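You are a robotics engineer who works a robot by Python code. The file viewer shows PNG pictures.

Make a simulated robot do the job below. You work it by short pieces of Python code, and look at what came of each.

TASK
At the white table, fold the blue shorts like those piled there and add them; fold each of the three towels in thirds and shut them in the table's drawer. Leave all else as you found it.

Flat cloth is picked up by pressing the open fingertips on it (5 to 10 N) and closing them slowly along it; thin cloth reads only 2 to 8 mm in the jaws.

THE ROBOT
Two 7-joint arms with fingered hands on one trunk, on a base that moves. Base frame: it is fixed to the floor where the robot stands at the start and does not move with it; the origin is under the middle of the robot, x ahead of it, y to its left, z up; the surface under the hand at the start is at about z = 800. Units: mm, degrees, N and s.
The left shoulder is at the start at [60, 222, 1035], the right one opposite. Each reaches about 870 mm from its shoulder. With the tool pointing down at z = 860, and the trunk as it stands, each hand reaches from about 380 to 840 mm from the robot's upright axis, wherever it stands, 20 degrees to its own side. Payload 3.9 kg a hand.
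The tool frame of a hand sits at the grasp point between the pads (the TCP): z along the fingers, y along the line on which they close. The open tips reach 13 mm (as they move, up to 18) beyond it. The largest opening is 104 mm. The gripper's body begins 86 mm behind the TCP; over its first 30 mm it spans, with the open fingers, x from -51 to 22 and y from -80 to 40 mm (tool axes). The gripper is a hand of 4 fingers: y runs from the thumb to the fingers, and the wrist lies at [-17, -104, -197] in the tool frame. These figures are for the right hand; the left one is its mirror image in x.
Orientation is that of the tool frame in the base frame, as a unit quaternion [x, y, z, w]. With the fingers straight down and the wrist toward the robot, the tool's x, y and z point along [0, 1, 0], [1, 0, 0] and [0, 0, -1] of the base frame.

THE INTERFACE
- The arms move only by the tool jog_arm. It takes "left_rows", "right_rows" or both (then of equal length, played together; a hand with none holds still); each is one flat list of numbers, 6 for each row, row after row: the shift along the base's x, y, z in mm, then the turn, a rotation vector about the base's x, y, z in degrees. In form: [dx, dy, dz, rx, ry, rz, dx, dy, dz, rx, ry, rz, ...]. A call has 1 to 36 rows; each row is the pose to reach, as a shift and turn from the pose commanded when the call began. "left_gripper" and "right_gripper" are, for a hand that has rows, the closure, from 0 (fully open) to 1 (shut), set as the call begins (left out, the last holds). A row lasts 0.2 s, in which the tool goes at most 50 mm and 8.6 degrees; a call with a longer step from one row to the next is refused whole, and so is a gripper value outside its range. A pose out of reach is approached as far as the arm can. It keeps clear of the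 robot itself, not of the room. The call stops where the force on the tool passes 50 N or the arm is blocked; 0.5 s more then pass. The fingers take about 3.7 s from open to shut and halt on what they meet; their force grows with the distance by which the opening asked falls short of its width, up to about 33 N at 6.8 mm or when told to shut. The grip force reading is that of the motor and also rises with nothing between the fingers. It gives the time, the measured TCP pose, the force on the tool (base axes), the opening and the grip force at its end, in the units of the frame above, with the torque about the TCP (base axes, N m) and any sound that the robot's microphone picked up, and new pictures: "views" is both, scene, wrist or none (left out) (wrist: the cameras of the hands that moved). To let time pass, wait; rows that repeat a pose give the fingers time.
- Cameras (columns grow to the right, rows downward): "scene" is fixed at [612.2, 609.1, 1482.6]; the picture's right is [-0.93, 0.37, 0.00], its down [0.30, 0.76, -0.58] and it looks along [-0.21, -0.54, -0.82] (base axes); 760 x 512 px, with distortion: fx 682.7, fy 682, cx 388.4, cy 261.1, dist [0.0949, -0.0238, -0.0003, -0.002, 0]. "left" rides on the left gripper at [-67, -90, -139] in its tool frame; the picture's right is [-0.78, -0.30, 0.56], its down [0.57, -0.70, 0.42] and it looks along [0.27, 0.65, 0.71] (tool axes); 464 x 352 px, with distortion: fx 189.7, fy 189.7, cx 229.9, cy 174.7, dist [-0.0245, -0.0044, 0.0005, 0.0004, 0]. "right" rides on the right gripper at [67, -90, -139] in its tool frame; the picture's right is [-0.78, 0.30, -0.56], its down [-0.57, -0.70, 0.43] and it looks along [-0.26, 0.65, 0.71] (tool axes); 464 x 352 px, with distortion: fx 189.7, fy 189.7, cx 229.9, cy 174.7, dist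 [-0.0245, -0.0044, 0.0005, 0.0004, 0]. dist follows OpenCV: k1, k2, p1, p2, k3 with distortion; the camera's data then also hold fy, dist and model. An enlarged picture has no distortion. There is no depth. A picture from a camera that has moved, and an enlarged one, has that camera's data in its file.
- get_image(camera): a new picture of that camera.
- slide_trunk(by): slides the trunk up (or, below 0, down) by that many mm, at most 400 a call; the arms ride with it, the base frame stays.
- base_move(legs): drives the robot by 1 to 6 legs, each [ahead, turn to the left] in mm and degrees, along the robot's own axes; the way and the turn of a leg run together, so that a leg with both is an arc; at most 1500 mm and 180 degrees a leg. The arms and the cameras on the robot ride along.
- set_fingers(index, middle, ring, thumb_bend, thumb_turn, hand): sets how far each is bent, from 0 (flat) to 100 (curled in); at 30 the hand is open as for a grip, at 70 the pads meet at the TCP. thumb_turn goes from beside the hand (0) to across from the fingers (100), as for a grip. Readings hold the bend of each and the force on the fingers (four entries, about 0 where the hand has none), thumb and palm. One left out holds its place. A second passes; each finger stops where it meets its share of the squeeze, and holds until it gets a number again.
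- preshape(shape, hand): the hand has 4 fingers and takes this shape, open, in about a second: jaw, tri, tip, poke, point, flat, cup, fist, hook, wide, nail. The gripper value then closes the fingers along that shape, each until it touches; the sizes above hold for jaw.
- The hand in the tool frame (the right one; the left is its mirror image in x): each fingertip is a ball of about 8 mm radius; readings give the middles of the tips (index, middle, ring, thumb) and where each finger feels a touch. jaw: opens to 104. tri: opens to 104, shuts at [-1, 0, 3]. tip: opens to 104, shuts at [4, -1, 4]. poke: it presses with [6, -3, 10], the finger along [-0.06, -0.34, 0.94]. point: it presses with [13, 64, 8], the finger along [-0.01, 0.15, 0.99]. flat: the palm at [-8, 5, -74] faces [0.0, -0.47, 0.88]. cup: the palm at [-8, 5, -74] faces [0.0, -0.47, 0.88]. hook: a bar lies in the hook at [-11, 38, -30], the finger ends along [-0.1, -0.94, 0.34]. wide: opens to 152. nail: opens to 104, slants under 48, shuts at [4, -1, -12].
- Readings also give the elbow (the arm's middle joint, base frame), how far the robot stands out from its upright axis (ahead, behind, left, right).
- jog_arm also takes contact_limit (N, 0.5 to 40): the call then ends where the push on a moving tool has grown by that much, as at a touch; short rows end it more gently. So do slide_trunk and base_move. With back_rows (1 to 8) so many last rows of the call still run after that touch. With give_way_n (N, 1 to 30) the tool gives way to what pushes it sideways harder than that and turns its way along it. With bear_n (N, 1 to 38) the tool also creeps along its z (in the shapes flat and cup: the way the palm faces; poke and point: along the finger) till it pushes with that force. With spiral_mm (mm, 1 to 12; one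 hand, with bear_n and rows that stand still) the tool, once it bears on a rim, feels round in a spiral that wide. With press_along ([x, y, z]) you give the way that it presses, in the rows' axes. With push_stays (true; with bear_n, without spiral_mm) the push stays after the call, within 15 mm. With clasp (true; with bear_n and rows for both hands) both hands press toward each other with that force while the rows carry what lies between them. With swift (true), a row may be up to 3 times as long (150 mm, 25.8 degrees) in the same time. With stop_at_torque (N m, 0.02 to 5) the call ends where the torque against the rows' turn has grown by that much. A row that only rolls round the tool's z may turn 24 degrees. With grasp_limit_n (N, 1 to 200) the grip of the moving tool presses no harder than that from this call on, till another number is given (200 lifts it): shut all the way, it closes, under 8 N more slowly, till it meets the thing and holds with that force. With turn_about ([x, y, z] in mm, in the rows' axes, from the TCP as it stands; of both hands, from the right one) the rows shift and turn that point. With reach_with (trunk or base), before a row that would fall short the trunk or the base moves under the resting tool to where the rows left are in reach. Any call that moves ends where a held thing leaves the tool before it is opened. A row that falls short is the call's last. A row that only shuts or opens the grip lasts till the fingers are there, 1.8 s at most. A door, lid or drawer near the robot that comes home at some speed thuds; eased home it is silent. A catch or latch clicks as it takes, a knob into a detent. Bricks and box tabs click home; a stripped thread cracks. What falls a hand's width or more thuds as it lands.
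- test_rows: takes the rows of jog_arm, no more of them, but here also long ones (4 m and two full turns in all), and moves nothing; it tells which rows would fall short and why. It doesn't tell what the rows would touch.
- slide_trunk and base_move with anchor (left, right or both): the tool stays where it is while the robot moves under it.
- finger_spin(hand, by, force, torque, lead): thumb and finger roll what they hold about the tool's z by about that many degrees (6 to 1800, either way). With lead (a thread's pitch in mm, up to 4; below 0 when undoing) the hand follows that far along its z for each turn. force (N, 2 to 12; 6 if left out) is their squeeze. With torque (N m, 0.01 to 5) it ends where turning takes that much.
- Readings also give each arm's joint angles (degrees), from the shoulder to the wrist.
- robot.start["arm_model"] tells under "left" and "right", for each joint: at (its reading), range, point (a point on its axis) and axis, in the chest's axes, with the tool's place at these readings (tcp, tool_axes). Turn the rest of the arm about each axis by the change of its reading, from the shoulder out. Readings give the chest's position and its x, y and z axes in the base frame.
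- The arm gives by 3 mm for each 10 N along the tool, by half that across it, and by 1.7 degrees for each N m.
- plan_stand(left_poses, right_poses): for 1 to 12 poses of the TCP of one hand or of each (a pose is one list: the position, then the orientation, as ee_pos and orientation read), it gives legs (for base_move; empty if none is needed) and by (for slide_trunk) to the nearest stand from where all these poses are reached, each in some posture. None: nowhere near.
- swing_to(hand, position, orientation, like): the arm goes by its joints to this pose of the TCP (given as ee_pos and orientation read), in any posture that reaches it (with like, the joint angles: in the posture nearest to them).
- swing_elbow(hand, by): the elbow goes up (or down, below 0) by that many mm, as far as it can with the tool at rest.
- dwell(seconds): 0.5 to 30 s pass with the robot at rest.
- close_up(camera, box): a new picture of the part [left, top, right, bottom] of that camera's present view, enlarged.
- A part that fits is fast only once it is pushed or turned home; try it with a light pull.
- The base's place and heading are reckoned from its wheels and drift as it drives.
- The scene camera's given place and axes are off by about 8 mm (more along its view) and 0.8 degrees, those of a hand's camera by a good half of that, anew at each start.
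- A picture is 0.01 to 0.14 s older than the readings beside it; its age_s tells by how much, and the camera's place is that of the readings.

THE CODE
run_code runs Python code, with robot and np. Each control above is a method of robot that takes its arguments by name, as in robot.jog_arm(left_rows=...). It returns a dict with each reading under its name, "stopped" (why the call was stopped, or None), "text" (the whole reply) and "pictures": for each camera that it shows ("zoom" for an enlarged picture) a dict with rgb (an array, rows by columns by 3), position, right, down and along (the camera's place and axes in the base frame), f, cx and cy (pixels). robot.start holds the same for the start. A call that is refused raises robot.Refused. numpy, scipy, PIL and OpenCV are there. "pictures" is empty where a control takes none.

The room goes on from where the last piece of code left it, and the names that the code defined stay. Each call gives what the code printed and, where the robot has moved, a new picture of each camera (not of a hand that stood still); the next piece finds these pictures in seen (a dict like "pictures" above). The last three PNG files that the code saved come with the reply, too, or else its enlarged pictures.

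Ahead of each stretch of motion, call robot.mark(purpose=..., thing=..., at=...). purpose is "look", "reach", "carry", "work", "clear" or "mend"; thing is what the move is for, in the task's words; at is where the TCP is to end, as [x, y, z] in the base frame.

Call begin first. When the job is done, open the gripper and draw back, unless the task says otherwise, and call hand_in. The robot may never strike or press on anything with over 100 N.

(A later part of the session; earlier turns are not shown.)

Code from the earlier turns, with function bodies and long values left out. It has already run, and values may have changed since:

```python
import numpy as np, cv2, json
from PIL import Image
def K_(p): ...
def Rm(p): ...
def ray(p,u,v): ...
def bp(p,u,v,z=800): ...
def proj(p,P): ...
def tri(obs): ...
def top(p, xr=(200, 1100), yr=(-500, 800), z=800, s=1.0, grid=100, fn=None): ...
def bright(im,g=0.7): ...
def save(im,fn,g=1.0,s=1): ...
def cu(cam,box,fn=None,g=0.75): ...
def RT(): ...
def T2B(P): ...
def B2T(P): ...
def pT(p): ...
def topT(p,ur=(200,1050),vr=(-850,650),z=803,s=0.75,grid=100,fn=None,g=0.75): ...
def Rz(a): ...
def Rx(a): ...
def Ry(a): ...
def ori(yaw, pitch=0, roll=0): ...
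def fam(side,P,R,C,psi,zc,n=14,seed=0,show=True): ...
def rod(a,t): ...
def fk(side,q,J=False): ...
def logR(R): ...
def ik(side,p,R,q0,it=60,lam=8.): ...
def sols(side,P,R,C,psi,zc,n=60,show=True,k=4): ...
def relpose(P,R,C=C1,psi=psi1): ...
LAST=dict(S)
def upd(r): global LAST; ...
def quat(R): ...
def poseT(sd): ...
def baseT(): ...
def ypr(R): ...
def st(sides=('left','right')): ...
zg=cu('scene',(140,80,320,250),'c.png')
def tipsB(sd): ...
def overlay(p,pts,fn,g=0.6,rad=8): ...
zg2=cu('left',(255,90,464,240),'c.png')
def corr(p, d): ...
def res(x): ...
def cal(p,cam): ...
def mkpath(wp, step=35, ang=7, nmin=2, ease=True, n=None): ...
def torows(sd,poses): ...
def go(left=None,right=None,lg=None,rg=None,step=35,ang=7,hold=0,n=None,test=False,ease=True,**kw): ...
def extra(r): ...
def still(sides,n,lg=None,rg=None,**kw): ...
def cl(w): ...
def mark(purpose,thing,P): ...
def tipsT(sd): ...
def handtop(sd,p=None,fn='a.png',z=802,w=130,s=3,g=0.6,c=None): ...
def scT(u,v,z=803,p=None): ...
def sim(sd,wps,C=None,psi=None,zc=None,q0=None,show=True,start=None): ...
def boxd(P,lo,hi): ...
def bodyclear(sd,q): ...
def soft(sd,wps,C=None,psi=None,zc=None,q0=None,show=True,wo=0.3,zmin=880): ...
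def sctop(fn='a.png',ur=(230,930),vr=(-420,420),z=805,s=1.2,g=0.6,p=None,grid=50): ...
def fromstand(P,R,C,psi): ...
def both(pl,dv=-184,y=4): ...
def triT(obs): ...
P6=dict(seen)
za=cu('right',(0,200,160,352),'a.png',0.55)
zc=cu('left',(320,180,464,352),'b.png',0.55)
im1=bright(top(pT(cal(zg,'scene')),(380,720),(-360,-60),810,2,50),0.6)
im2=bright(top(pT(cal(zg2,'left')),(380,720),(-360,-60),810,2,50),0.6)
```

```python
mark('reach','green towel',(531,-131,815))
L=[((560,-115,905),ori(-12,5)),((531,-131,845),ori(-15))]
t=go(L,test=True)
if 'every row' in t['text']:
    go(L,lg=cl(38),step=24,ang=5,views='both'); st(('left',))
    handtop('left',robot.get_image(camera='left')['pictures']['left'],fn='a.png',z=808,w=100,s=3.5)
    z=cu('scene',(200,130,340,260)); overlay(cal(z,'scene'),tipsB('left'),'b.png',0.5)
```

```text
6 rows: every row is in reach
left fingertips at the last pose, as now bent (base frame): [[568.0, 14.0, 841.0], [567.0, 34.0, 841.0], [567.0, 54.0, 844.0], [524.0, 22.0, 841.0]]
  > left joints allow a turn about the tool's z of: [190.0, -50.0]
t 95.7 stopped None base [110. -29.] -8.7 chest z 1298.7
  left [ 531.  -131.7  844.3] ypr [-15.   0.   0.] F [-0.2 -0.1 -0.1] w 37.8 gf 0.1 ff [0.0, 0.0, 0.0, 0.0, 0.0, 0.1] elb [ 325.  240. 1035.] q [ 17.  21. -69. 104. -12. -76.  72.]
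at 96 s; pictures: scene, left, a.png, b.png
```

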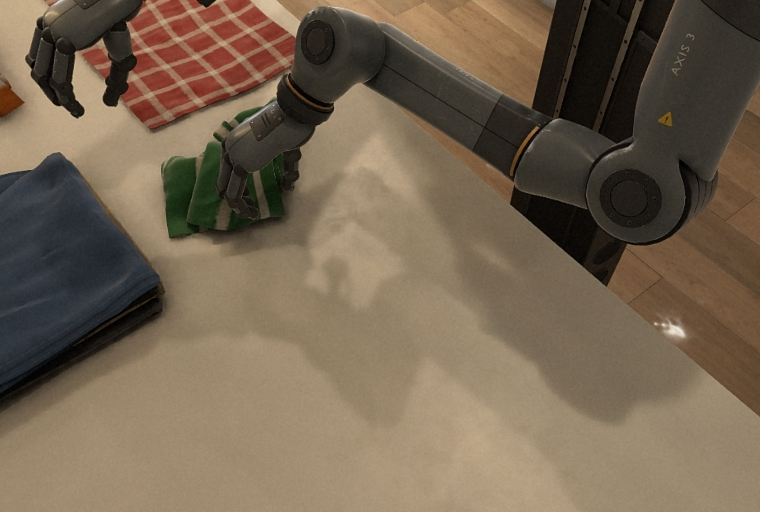

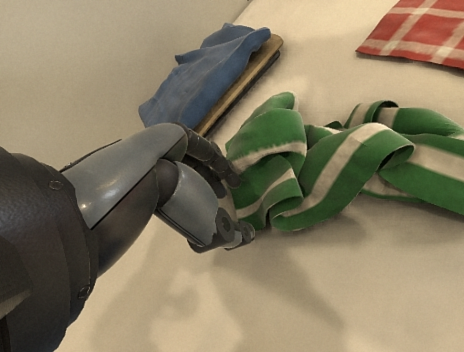

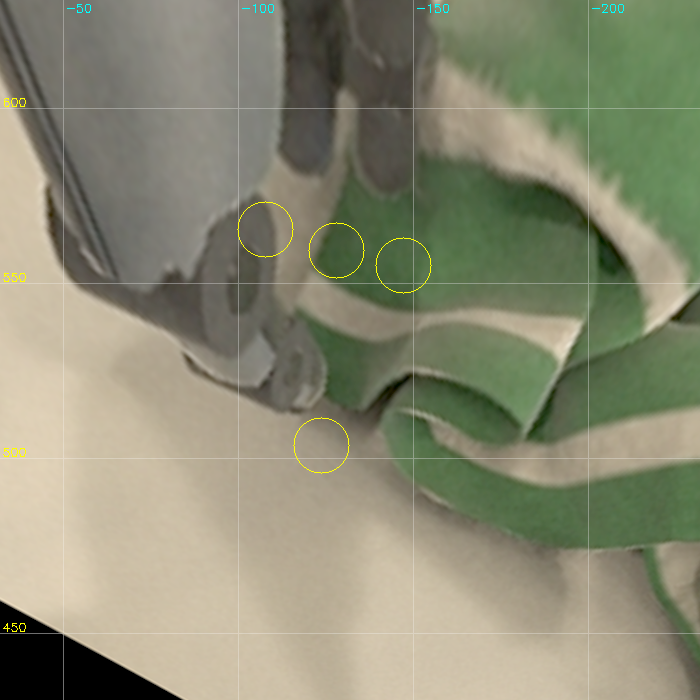

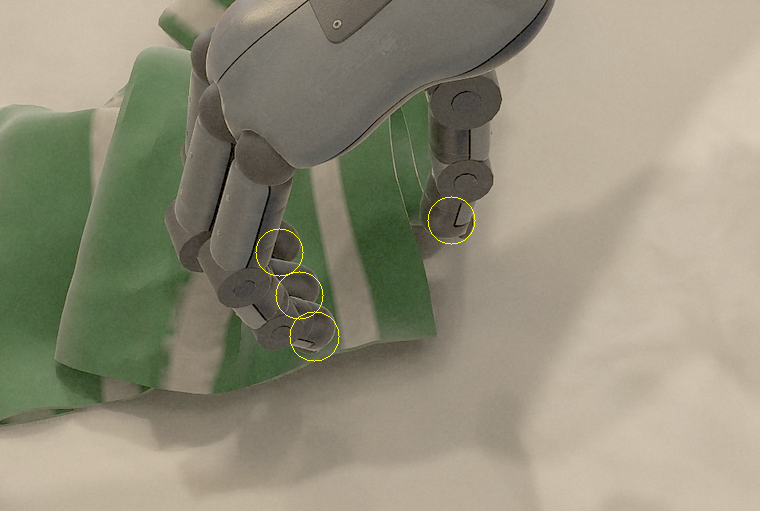

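```python
def pinch(sides,f=7,n=8):
    r=still(sides,4,bear_n=f)
    k={('lg' if s=='left' else 'rg'):1 for s in sides}
    st(sides)
    r=still(sides,n,bear_n=f,**k); st(sides)
go([((532,-129,818),ori(-15))],step=12,contact_limit=5)
mark('work','green towel',(532,-129,813))
pinch(('left',),7,8)
go([((528,-122,850),ori(-15)),((515,-90,900),ori(-18))],step=16,views='both'); st(('left',))
```

```text
> left joints allow a turn about the tool's z of: [80.0, -50.0]
  > left joints allow a turn about the tool's z of: [80.0, -50.0]
t 98.2 stopped None base [110. -29.] -8.7 chest z 1299.1
  left [ 532.4 -129.1  813.4] ypr [-15.   0.  -0.] F [0.2 0.7 8.3] w 38.1 gf 0.1 ff [0.0, 0.1, 0.0, 0.1, 3.7, 0.0] elb [ 319.  241. 1033.] q [ 16.  21. -69.  99. -14. -71.  73.]
  > left joints allow a turn about the tool's z of: [80.0, -50.0]
t 102.4 stopped None base [110. -29.] -8.7 chest z 1298.9
  left [ 531.6 -130.   813.6] ypr [-15.   0.  -0.] F [-1.2  0.   7.2] w 0.0 gf 33.1 ff [0.0, 0.0, 0.0, 0.0, 0.0, 0.0] elb [ 319.  241. 1033.] q [ 16.  21. -69.  99. -14. -71.  73.]
  > left joints allow a turn about the tool's z of: [240.0, -60.0]
t 104.4 stopped None base [110. -29.] -8.7 chest z 1299.0
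  left [515.4 -87.8 896.8] ypr [-18.  -0.   0.] F [-0.1  0.  -0.4] w 0.0 gf 2.6 ff [0.0, 0.0, 0.0, 0.0, 0.0, 0.1] elb [ 313.  285. 1045.] q [ 13.  30. -65. 120. -10. -81.  65.]
at 104 s; pictures: scene, left
```

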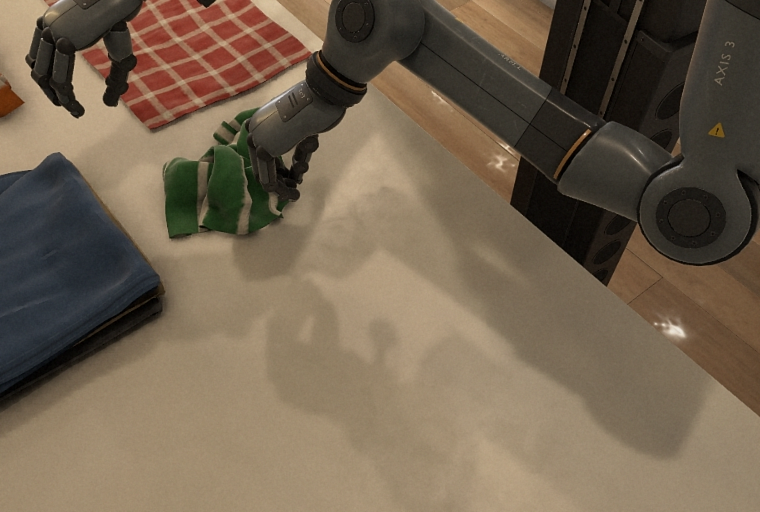

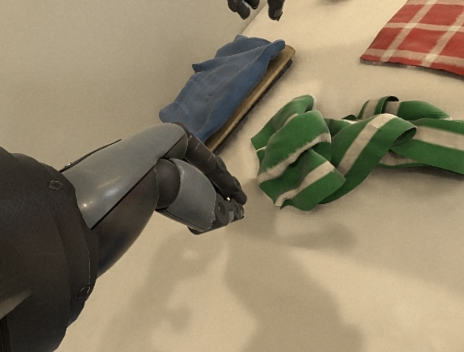

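```python
print(LAST['text'])
za=cu('scene',(150,110,320,260),'a.png',0.5); zb=cu('left',(235,85,385,230),'b.png',0.5); zc=cu('right',(0,200,160,352),'c.png',0.55)
```

```text
time: 104.4
left_ee_pos: [519.4, 59.5, 896.8]
left_orientation: [0.717, 0.697, 0.002, -0.002]
left_contact_force: [-0.1, 0.0, -0.4]
left_torque: [0.0, -0.03, 0.0]
left_width: 0.0
left_grip_force: 2.6
left_shape: jaw
left_bend: [70.0, 71.0, 71.0, 70.0, 100.0]
left_finger forces: [0.0, 0.0, 0.0, 0.0, 0.0, 0.1]
left_fingertips: [[-7.4, 4.7, 4.0], [11.1, 4.1, 3.8], [30.0, 4.6, -0.4], [0.5, -5.7, 2.0]]
left_joint angles: [13.2, 29.7, -65.4, 120.5, -9.7, -81.1, 65.1]
left_elbow: [220.9, 361.1, 1045.1]
right_ee_pos: [705.3, -99.6, 940.2]
right_orientation: [0.566, 0.81, 0.125, 0.094]
right_contact_force: [-0.1, -0.3, -0.4]
right_torque: [0.03, -0.05, 0.02]
right_width: 27.8
right_grip_force: 0.2
right_shape: jaw
right_bend: [60.0, 60.0, 60.0, 60.0, 100.0]
right_finger forces: [0.0, 0.0, 0.1, 0.0, 0.1, 0.0]
right_fingertips: [[9.0, 20.6, 2.9], [-11.3, 21.5, 4.1], [-30.8, 20.6, -0.4], [-0.6, -21.9, 2.6]]
right_joint angles: [2.6, 38.3, -30.4, 114.2, 3.0, -46.5, 38.0]
right_elbow: [276.0, -367.9, 1063.8]
left joints allow a turn about the tool's z of: [240.0, -60.0]
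trunk travel left (down, up): [-752.0, 188.0]
robot x, y, heading: [113.7, 3.3, 7.5]
stands out: [620.0, 240.0, 410.0, 470.0]
chest position: [115.9, 4.5, 1299.0]
chest axes: [[0.991, 0.134, -0.0001], [-0.134, 0.991, 0.0], [0.0001, 0.0, 1.0]]
at 104 s; pictures: a.png, b.png, c.png
```

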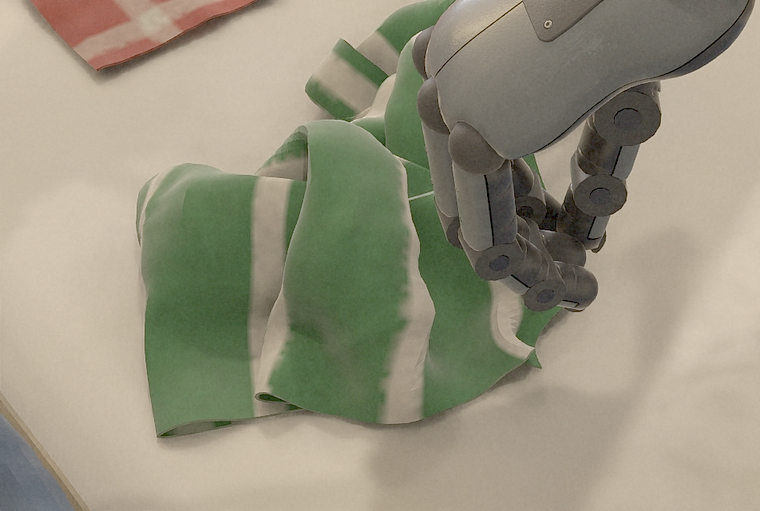

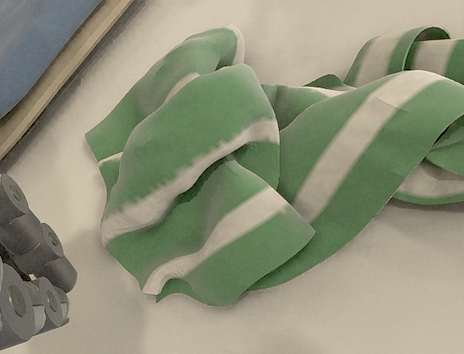

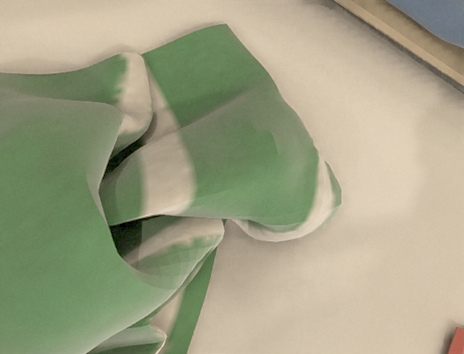

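```python
print('tip',triT([('scene',za,541,368),('left',zb,155,302)]))
print('stripe end',triT([('scene',za,530,354),('left',zb,146,292)]))
print('wide stripe end',triT([('scene',za,400,423),('left',zb,103,238)]))
print('pleat',triT([('scene',za,256,397),('right',zc,132,53)]))
q=cal(zb,'left')
for uv in [(225,306),(247,290),(315,235),(275,190),(225,160),(185,292)]: print(uv,[B2T(bp(q,*uv,z)).round() for z in (805,820,835)])
im1=bright(top(pT(cal(za,'scene')),(430,680),(-280,-60),810,2.6,50),0.6); im2=bright(top(pT(cal(zb,'left')),(430,680),(-280,-60),810,2.6,50),0.6)
Image.fromarray(np.hstack([im1,im2])).save('a.png')
```

```text
tip (array([ 525., -111.,  805.]), array([0., 0.]))
stripe end (array([ 528., -112.,  815.]), array([0.1, 0.1]))
wide stripe end (array([ 581., -120.,  805.]), array([0.9, 0.9]))
pleat (array([ 618., -158.,  812.]), array([2.8, 2.8]))
(225, 306) [array([ 496., -133.,  805.]), array([ 490., -132.,  820.]), array([ 485., -131.,  835.])]
(247, 290) [array([ 493., -146.,  805.]), array([ 488., -144.,  820.]), array([ 482., -142.,  835.])]
(315, 235) [array([ 487., -186.,  805.]), array([ 482., -182.,  820.]), array([ 477., -177.,  835.])]
(275, 190) [array([ 516., -197.,  805.]), array([ 510., -192.,  820.]), array([ 503., -187.,  835.])]
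(225, 160) [array([ 551., -199.,  805.]), array([ 542., -194.,  820.]), array([ 533., -189.,  835.])]
(185, 292) [array([ 516., -126.,  805.]), array([ 509., -125.,  820.]), array([ 503., -125.,  835.])]
at 104 s; pictures: a.png
```

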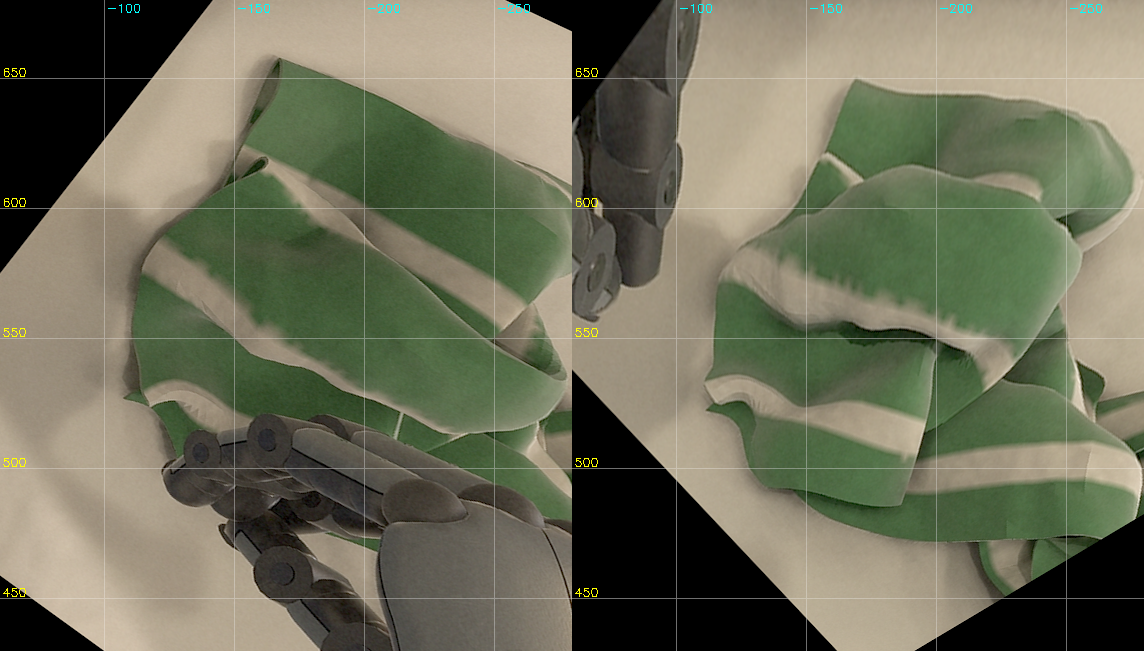

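```python
mark('mend','green towel',(541,-135,814))
go([((535,-125,875),ori(-8)),((541,-135,845),ori(-5))],lg=cl(50),step=12,hold=3)
go([((541,-135,818),ori(-5))],step=12,contact_limit=5)
pinch(('left',),8,9); print(LAST['left_fingertips'],LAST['left_bend'])
za=cu('scene',(200,130,340,260),'a.png',0.5); zb=cu('left',(190,130,320,260),'b.png',0.5)
```

```text
> left joints allow a turn about the tool's z of: [210.0, -40.0]
  > left joints allow a turn about the tool's z of: [90.0, -40.0]
  > left joints allow a turn about the tool's z of: [90.0, -40.0]
t 109.5 stopped None base [110. -29.] -8.7 chest z 1298.8
  left [ 540.9 -135.6  813.4] ypr [-5.  0. -0.] F [0.2 1.  8. ] w 50.6 gf 0.0 ff [0.0, 0.0, 0.0, 0.1, 0.1, 0.1] elb [ 315.  215. 1027.] q [ 16.  16. -68.  95. -17. -77.  80.]
  > left joints allow a turn about the tool's z of: [90.0, -40.0]
t 114.2 stopped None base [110. -29.] -8.7 chest z 1298.8
  left [ 541.1 -136.1  815. ] ypr [-5.  0. -0.] F [0.9 1.1 8.3] w 0.0 gf 33.3 ff [0.1, 0.0, 0.0, 0.0, 0.1, 0.0] elb [ 315.  214. 1027.] q [ 16.  15. -68.  95. -16. -77.  80.]
[[-7.4, 4.3, 4.7], [11.6, 3.9, 4.4], [29.6, 0.2, 1.3], [3.7, -8.2, 1.9]] [70.0, 71.0, 72.0, 69.0, 100.0]
at 114 s; pictures: scene, left, a.png, b.png
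```

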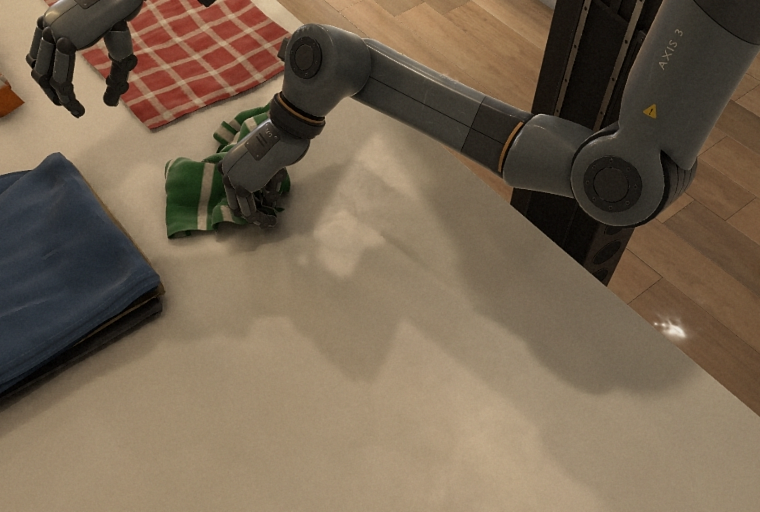

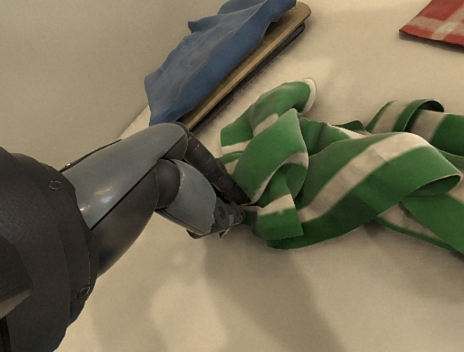

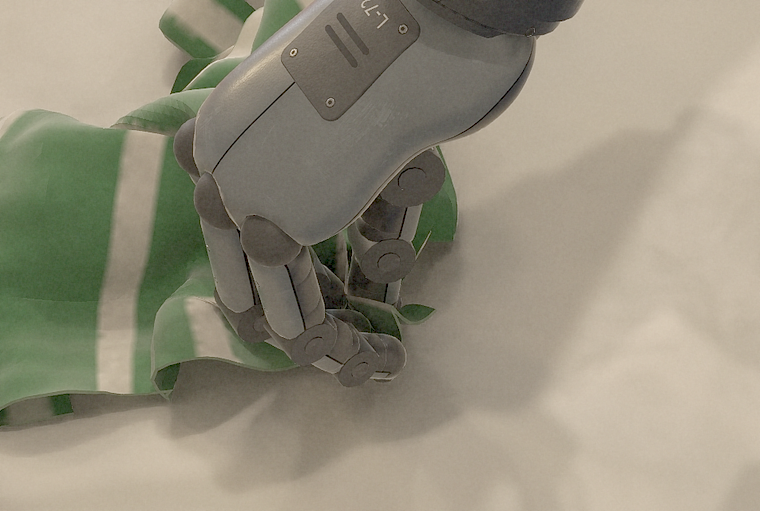

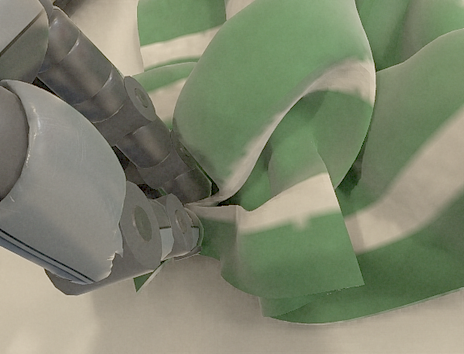

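```python
mark('work','green towel',(520,170,1050))
go([((540,-132,845),ori(-5)),((532,-110,905),ori(-8))],step=12,views='both'); st(('left',)); print(LAST['left_fingertips'])
```

```text
> left joints allow a turn about the tool's z of: [240.0, -50.0]
t 116.6 stopped None base [110. -29.] -8.7 chest z 1298.7
  left [ 531.3 -109.2  901.4] ypr [-8. -0.  0.] F [ 0.  -0.2 -0.5] w 0.0 gf 32.8 ff [0.0, 0.0, 0.1, 0.1, 0.0, 0.1] elb [ 316.  242. 1032.] q [ 15.  21. -64. 114. -13. -88.  71.]
[[-7.0, 3.0, 4.0], [10.7, 5.4, 5.0], [29.6, 0.2, 1.3], [3.7, -8.2, 1.9]]
at 117 s; pictures: scene, left
```

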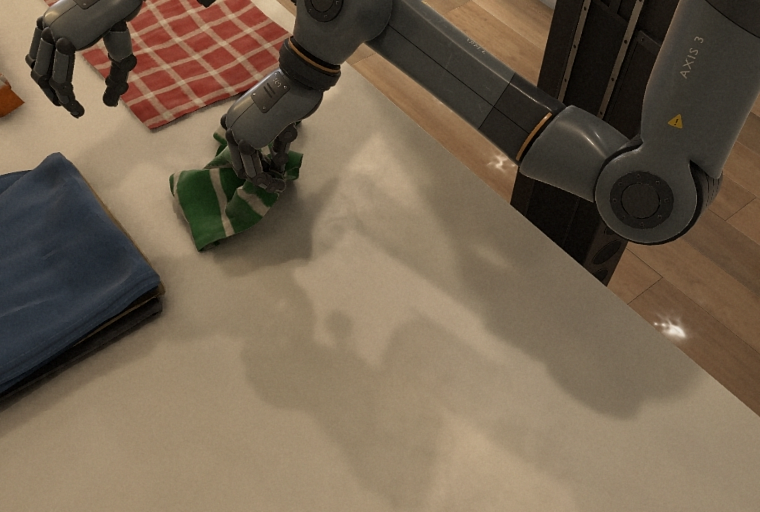

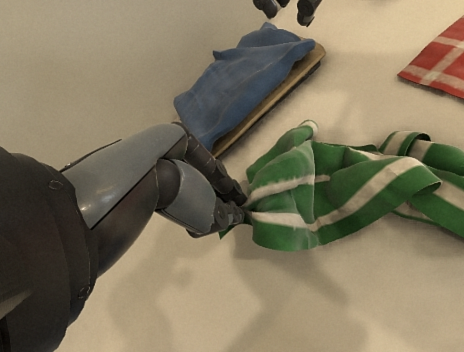

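```python
L=[((560,-70,980),ori(-12,12)),((620,10,1085),ori(-18,28))]
t=go(L,test=True)
if 'every row' in t['text']:
    go(L,step=22,views='both'); st(('left',))
    za=cu('scene',(130,60,400,330),'a.png',0.5); zb=cu('right',(0,0,240,352),'b.png',0.5)
```

```text
9 rows: every row is in reach
left fingertips at the last pose, as now bent (base frame): [[597.0, 176.0, 1082.0], [600.0, 194.0, 1082.0], [594.0, 212.0, 1083.0], [586.0, 186.0, 1078.0]]
  > left joints allow a turn about the tool's z of: [310.0, -80.0]
t 119.7 stopped None base [110. -29.] -8.7 chest z 1299.0
  left [ 620.6   10.  1084.5] ypr [-18.  28.   0.] F [-0.4 -0.1 -0.5] w 0.0 gf 32.5 ff [0.0, 0.0, 0.0, 0.0, 0.1, 0.0] elb [ 307.  382. 1109.] q [  8.  52. -42. 141. -12. -66.  62.]
at 120 s; pictures: scene, left, a.png, b.png
```

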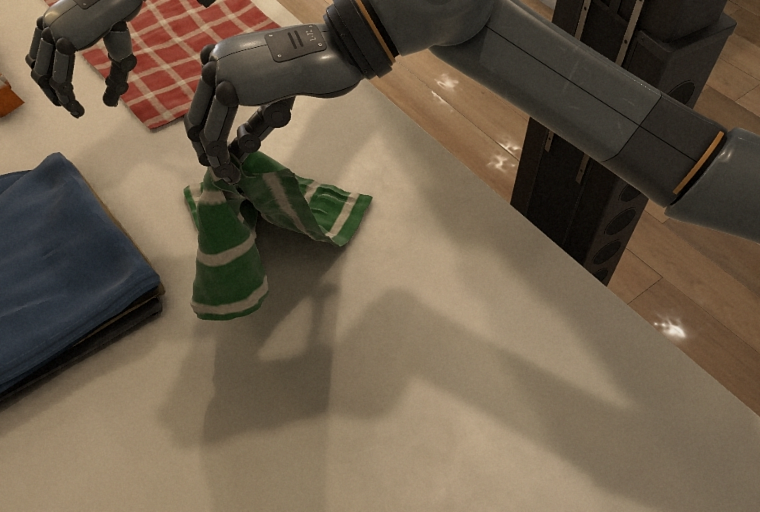

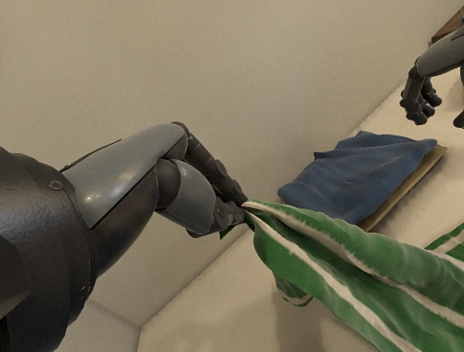

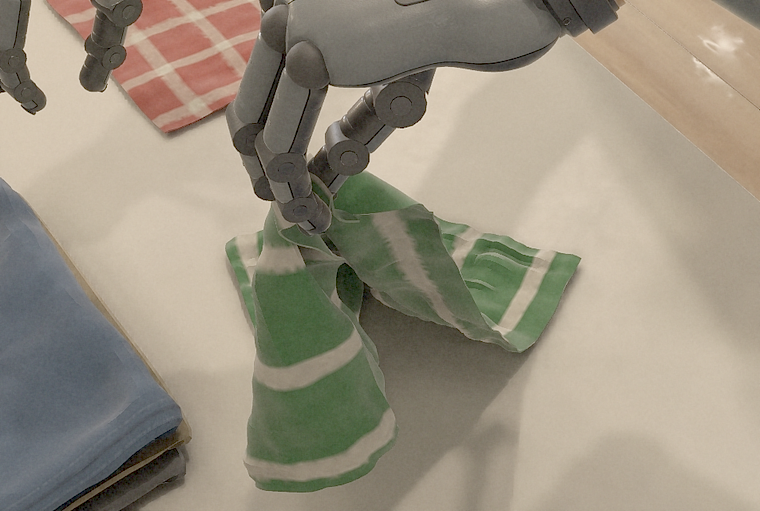

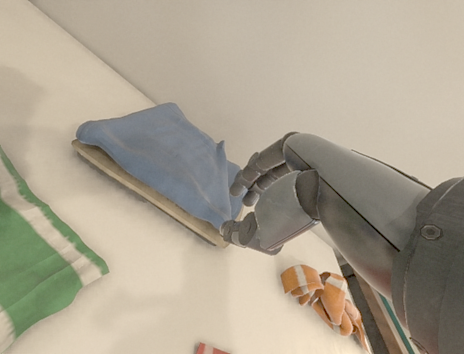

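```python
za=cu('scene',(170,190,300,335),'a.png',0.45); zb=cu('left',(235,185,385,330),'b.png',0.45); zc=cu('scene',(230,140,390,260),'c.png',0.5)
```

```text
at 122 s; pictures: a.png, b.png, c.png
```

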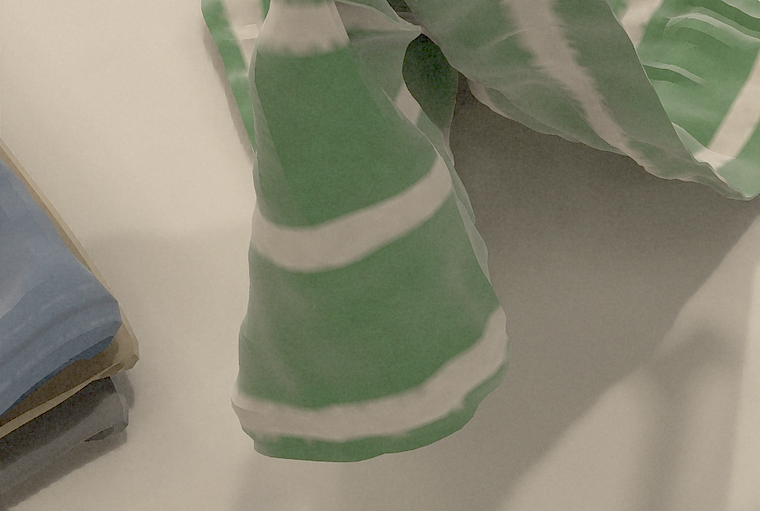

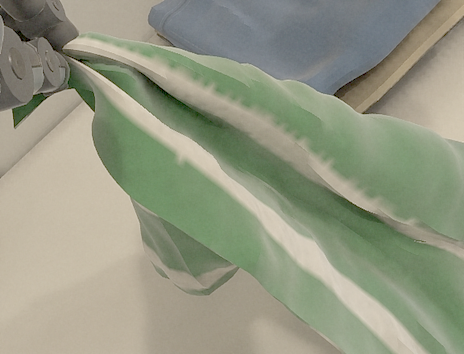

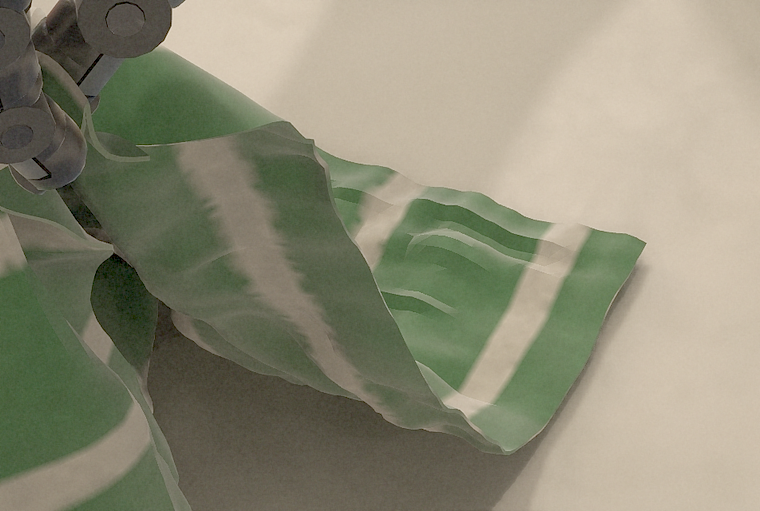

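```python
print(scT(372,197),B2T(bp(cal(robot.get_image(camera='right')['pictures']['right'],'right'),108,272,803)))
mark('work','green towel',(810,335,835))
L=[((690,135,1020),ori(-15,26)),((765,255,920),ori(-10,22)),((812,335,838),ori(-8,15))]
t=go(L,test=True); sim('left',L)
if 'every row' in t['text']:
    go(L,step=28,views='both'); st(('left',)); sctop()
```

```text
[410.7 -71.1 803. ] [ 614.7 -239.1  803. ]
15 rows: every row is in reach
left fingertips at the last pose, as now bent (base frame): [[691.0, 542.0, 835.0], [690.0, 560.0, 834.0], [682.0, 577.0, 837.0], [677.0, 551.0, 833.0]]
left [ 690.  135. 1020.] [-15.  26.   0.] [ -4.  62. -26. 126.  -4. -41.  64.] err 0 0 elb [ 260.  428. 1152.] wr(rob) [ 371.  286. -148.]
left [765. 255. 920.] [-10.  22.   0.] [  2.  60. -28.  97.   2. -22.  61.] err 0 0 elb [ 282.  417. 1143.] wr(rob) [ 435.  400. -236.]
left [812. 335. 838.] [-8. 15.  0.] [ 20.  59. -48.  69.  21.  -9.  54.] err 0 0 elb [ 351.  394. 1154.] wr(rob) [ 487.  480. -298.]
  > left joints allow a turn about the tool's z of: [50.0, -130.0]
t 126.2 stopped None base [110. -29.] -8.7 chest z 1297.8
  left [811.  335.8 837.4] ypr [-8. 15. -0.] F [-0.1 -0.1  0.1] w 0.0 gf 33.0 ff [0.0, 0.1, 0.0, 0.0, 0.0, 0.0] elb [ 349.  397. 1151.] q [ 19.  59. -47.  70.  21. -10.  53.]
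at 126 s; pictures: scene, left, a.png
```

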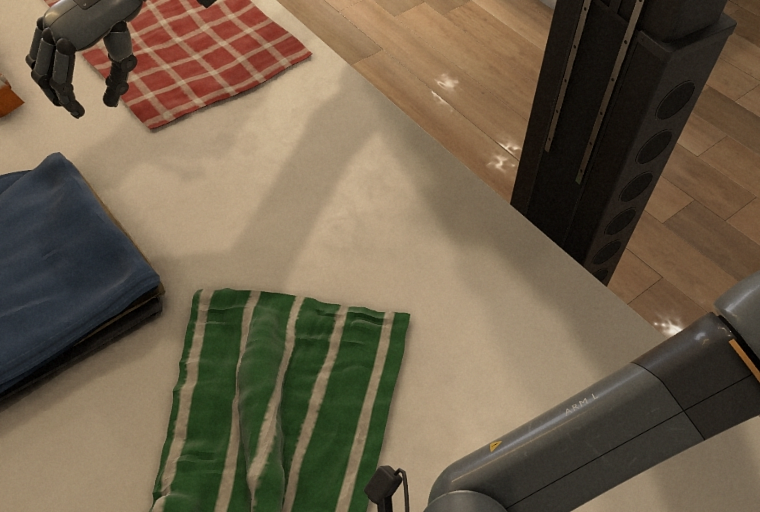

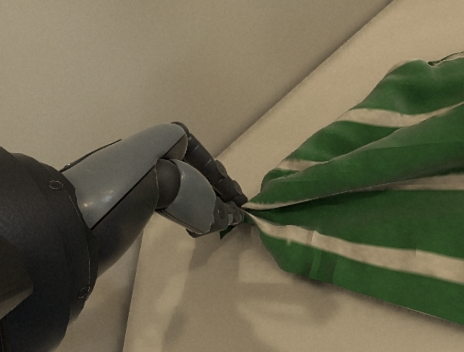

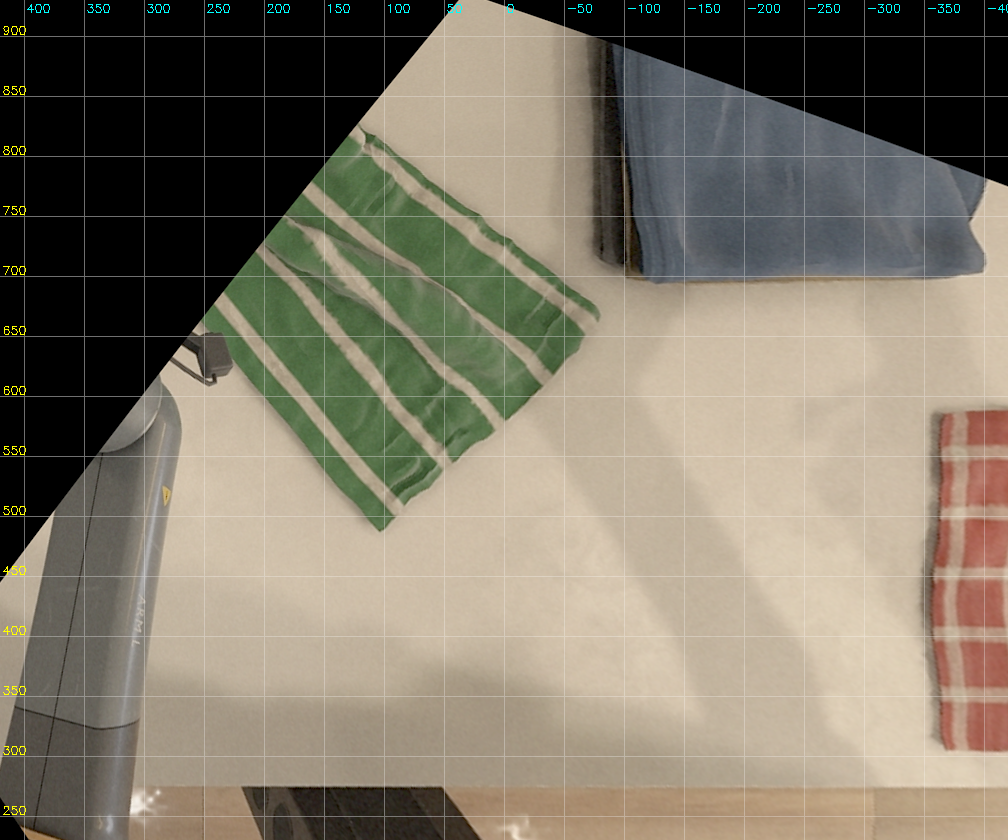

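```python
mark('clear','green towel',(780,330,900))
still(('left',),3,lg=cl(44))
go([((805,338,865),ori(-8,15)),((760,300,905),ori(0,12))],step=25,views='both'); st(('left',))
sctop(ur=(430,900),vr=(-150,330),s=2,z=803)
L=[((600,170,895),ori(25,5)),((532,113,840),ori(38))]
R=[((660,-130,925),ori(30,8)),((682,-36,840),ori(47))]
sim('left',L); sim('right',R); t=go(L,R,test=True)
```

```text
> left joints allow a turn about the tool's z of: [50.0, -130.0]
  > left joints allow a turn about the tool's z of: [30.0, -170.0]
t 129.4 stopped None base [110. -29.] -8.7 chest z 1298.6
  left [760.  299.3 905.7] ypr [-0. 12. -0.] F [-0.2 -0.  -0.4] w 43.8 gf 0.0 ff [0.0, 0.0, 0.0, 0.0, 0.1, 0.0] elb [ 305.  434. 1184.] q [  8.  69. -37.  97.  13. -31.  68.]
left [600. 170. 895.] [25.  5.  0.] [ -2.  53. -42. 124.  -7. -81.  91.] err 0 0 elb [ 258.  397. 1109.] wr(rob) [ 344.  217. -217.]
left [532. 113. 840.] [38. -0.  0.] [ -3.  39. -51. 119. -16. -93. 103.] err 0 0 elb [ 239.  343. 1059.] wr(rob) [ 312.  139. -262.]
right [ 660. -130.  925.] [30.  8.  0.] [ 25.  33. -48. 107.  25. -53.  23.] err 0 0 elb [ 269. -410. 1079.] wr(rob) [ 467. -112. -193.]
right [682. -36. 840.] [47. -0.  0.] [ 40.  18. -61.  79.  40. -47.   5.] err 0 0 elb [ 346. -332. 1093.] wr(rob) [ 522.  -17. -262.]
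12 rows: every row is in reach
left fingertips at the last pose, as now bent (base frame): [[505.0, 276.0, 836.0], [489.0, 288.0, 836.0], [472.0, 300.0, 839.0], [462.0, 232.0, 837.0]]
right fingertips at the last pose, as now bent (base frame): [[666.0, 178.0, 837.0], [684.0, 169.0, 836.0], [702.0, 160.0, 840.0], [655.0, 136.0, 837.0]]
at 129 s; pictures: scene, left, a.png
```

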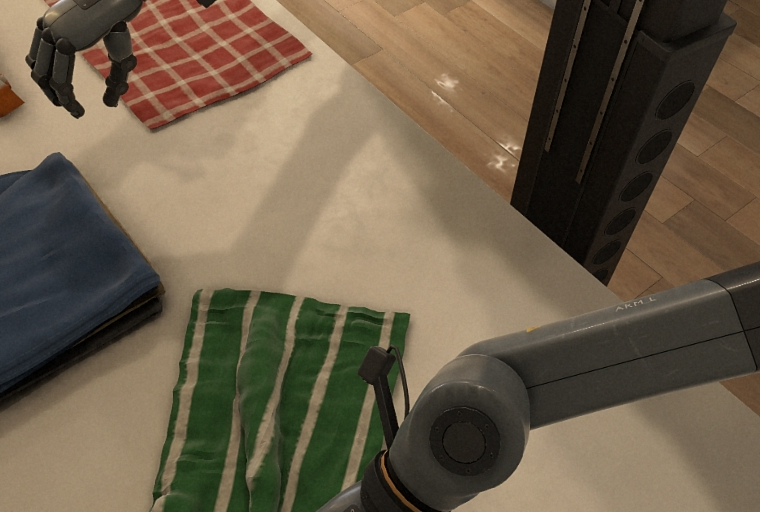

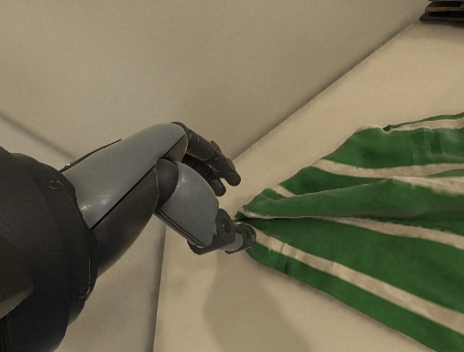

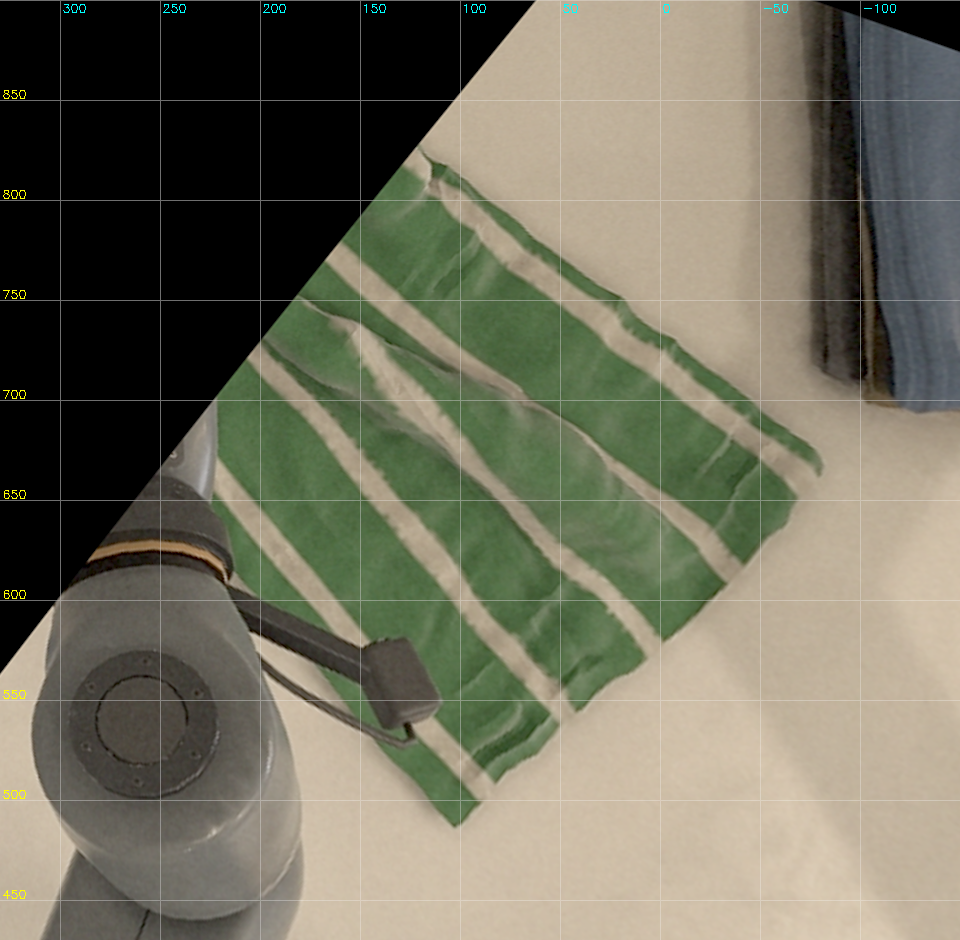

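```python
mark('reach','green towel',(532,113,814))
L=[((600,170,895),ori(25,5)),((533,114,832),ori(38))]
R=[((660,-130,925),ori(30,8)),((678,-36,832),ori(48))]
go(L,R,lg=cl(46),rg=cl(46),step=30,ang=6,views='both'); st()
def look(sd): return robot.get_image(camera=sd)['pictures'][sd]
def hands2(fn='a.png',z=803,w=80,s=3):
    ims=[]
    for sd in ('left','right'):
        handtop(sd,look(sd),fn='tmp_.jpg',z=z,w=w,s=s); ims.append(np.array(Image.open('tmp_.jpg')))
    Image.fromarray(np.hstack(ims)).save(fn)
hands2()
```

```text
> left joints allow a turn about the tool's z of: [110.0, -60.0]
  > right joints allow a turn about the tool's z of: [30.0, -60.0]
t 132.5 stopped None base [110. -29.] -8.7 chest z 1299.4
  left [533.1 113.5 831.5] ypr [38. -0.  0.] F [-0.1 -0.1 -0.2] w 45.4 gf 0.0 ff [0.0, 0.0, 0.1, 0.0, 0.1, 0.0] elb [ 241.  345. 1059.] q [ -3.  39. -52. 117. -16. -92. 104.]
  right [678.  -35.6 832.4] ypr [48. -0. -0.] F [-0.1  0.1 -0.1] w 43.2 gf 0.1 ff [0.0, 0.0, 0.0, 0.1, 0.0, 0.1] elb [ 344. -331. 1089.] q [ 38.  18. -60.  79.  40. -46.   3.]
at 132 s; pictures: scene, right, left, a.png
```

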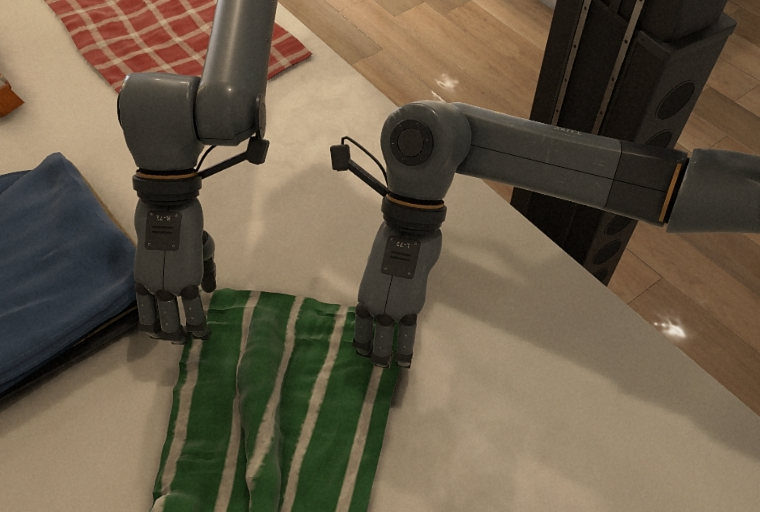

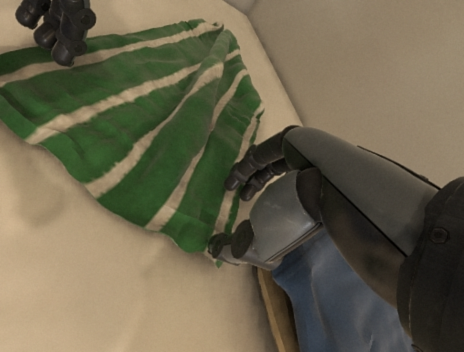

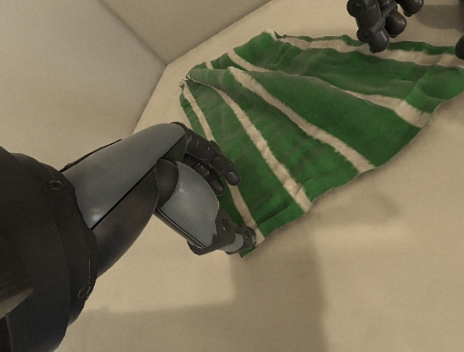

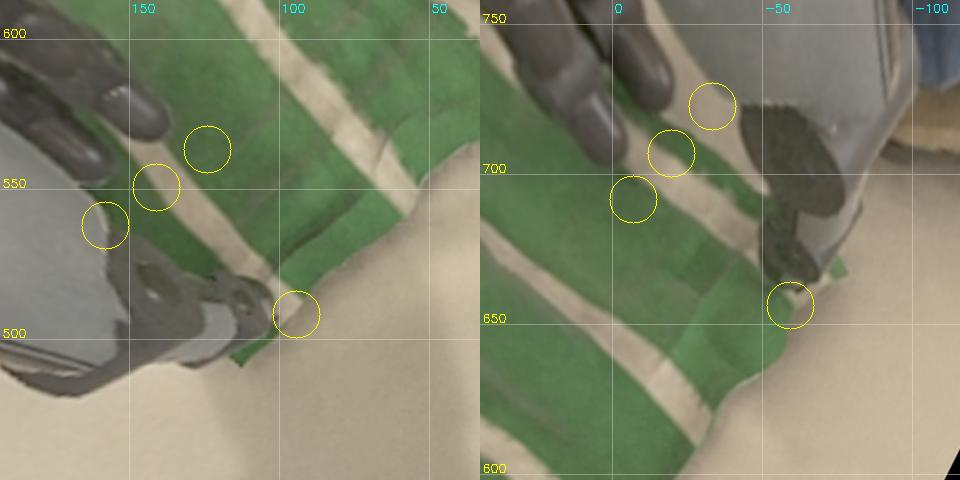

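```python
go([((538,123,817),ori(38))],[((683,-28,817),ori(48))],rg=cl(47),step=10,contact_limit=5)
mark('work','green towel',(538,123,813))
pinch(('left','right'),8,8); print(LAST['left_fingertips'],LAST['right_fingertips'])
go([((540,125,840),ori(38)),((552,135,900),ori(30,5))],[((685,-26,840),ori(48)),((690,-25,900),ori(45,5))],step=14,views='both'); st()
```

```text
> left joints allow a turn about the tool's z of: [360.0, -60.0]
  > right joints allow a turn about the tool's z of: [40.0, -50.0]
  > left joints allow a turn about the tool's z of: [360.0, -60.0]
  > right joints allow a turn about the tool's z of: [30.0, -50.0]
t 135.0 stopped None base [110. -29.] -8.7 chest z 1299.4
  left [538.5 123.8 814.1] ypr [38.  0. -0.] F [-1.   0.2  7.8] w 46.1 gf 0.0 ff [0.0, 0.0, 0.0, 0.1, 0.0, 0.0] elb [ 240.  345. 1060.] q [ -4.  39. -52. 114. -16. -89. 105.]
  right [682.9 -27.8 810.9] ypr [48.  0.  0.] F [-0.3 -0.8  8.7] w 47.4 gf 0.0 ff [0.1, 0.2, 0.0, 0.0, 0.0, 0.0] elb [ 348. -314. 1087.] q [ 39.  15. -61.  72.  41. -43.   1.]
  > left joints allow a turn about the tool's z of: [360.0, -60.0]
  > right joints allow a turn about the tool's z of: [30.0, -50.0]
t 139.1 stopped None base [110. -29.] -8.7 chest z 1299.4
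  left [539.  123.6 814.2] ypr [38.  0. -0.] F [ 1.1 -0.5  9.1] w 0.0 gf 33.1 ff [0.0, 0.0, 0.0, 0.0, 0.1, 0.0] elb [ 239.  345. 1060.] q [ -4.  39. -52. 114. -16. -88. 105.]
  right [683.3 -27.8 810.1] ypr [48.  0.  0.] F [ 0.4 -0.2  7.6] w 0.0 gf 32.7 ff [0.1, 0.1, 0.0, 0.1, 0.1, 0.0] elb [ 347. -313. 1087.] q [ 39.  15. -61.  72.  41. -43.   1.]
[[-7.4, 3.1, 4.8], [11.0, 3.7, 4.3], [29.2, 0.7, 0.0], [1.5, -10.2, 2.7]] [[6.6, -2.0, 1.7], [-10.6, 0.7, 3.5], [-29.2, 0.4, 0.2], [-1.4, -10.0, 0.7]]
STOPPED stopped in row 4 (right hand): the held thing left the tool; the commanded pose is now the measured one
  > left joints allow a turn about the tool's z of: [110.0, -60.0]
  > right joints allow a turn about the tool's z of: [40.0, -60.0]
  > stopped in row 4 (right hand): the held thing left the tool; the commanded pose is now the measured one
t 140.1 stopped stopped in row 4 (right hand): the held thing left the tool; the commanded pose is now the measured one base [110. -29.] -8.7 chest z 1299.3
  left [539.9 126.8 848.6] ypr [36.  1.  0.] F [ 0.2 -0.4 -0.2] w 0.0 gf 33.4 ff [0.0, 0.0, 0.0, 0.0, 0.0, 0.0] elb [ 238.  354. 1066.] q [ -4.  41. -50. 120. -15. -92. 101.]
  right [685.9 -26.1 848.8] ypr [47.  1.  0.] F [-0.2 -0.4 -0.6] w 0.0 gf 33.1 ff [0.0, 0.1, 0.0, 0.0, 0.0, 0.0] elb [ 348. -326. 1091.] q [ 39.  17. -59.  79.  39. -48.   5.]
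at 140 s; pictures: scene, right, left
```

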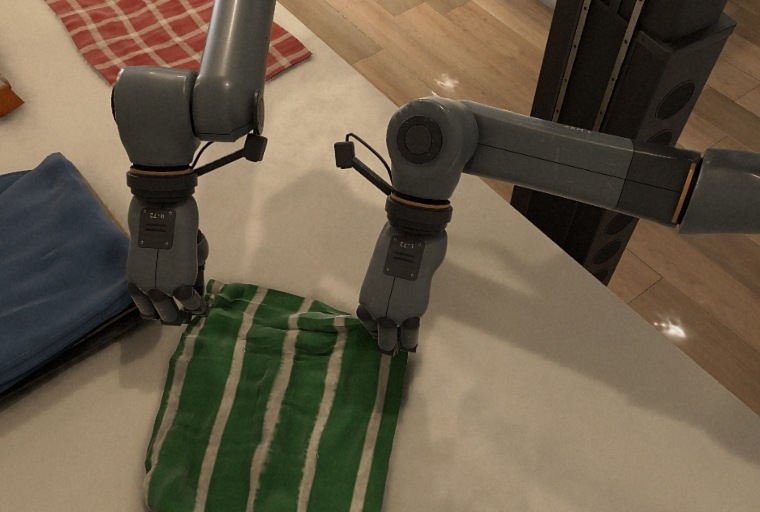

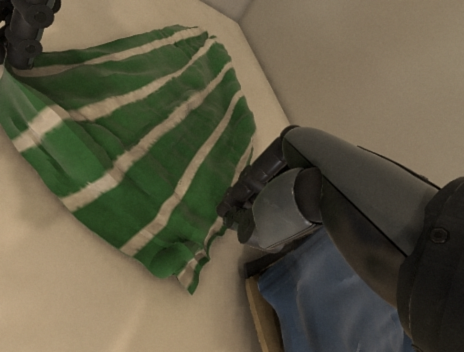

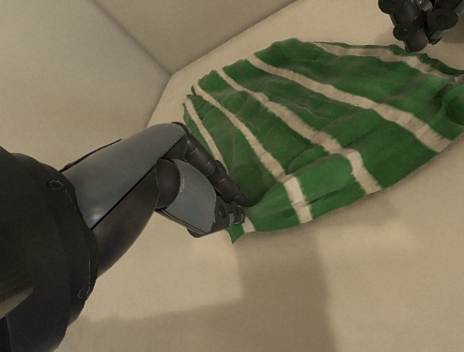

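```python
print(LAST['right_fingertips'],LAST['right_bend'],LAST['left_fingertips'],LAST['left_bend'])
za=cu('right',(130,160,280,310),'a.png',0.5); zb=cu('scene',(120,240,280,380),'b.png',0.5)
handtop('right',za,fn='c.png',z=803,w=90,s=4)
```

```text
[[7.0, -1.1, 3.5], [-11.2, 0.2, 3.2], [-29.0, 1.0, -1.0], [-1.9, -4.3, -0.4]] [72.0, 72.0, 72.0, 68.0, 100.0] [[-7.4, 3.1, 4.8], [11.0, 3.7, 4.3], [29.2, 0.7, 0.0], [2.2, -8.5, 3.0]] [70.0, 71.0, 72.0, 70.0, 100.0]
at 140 s; pictures: a.png, b.png, c.png
```

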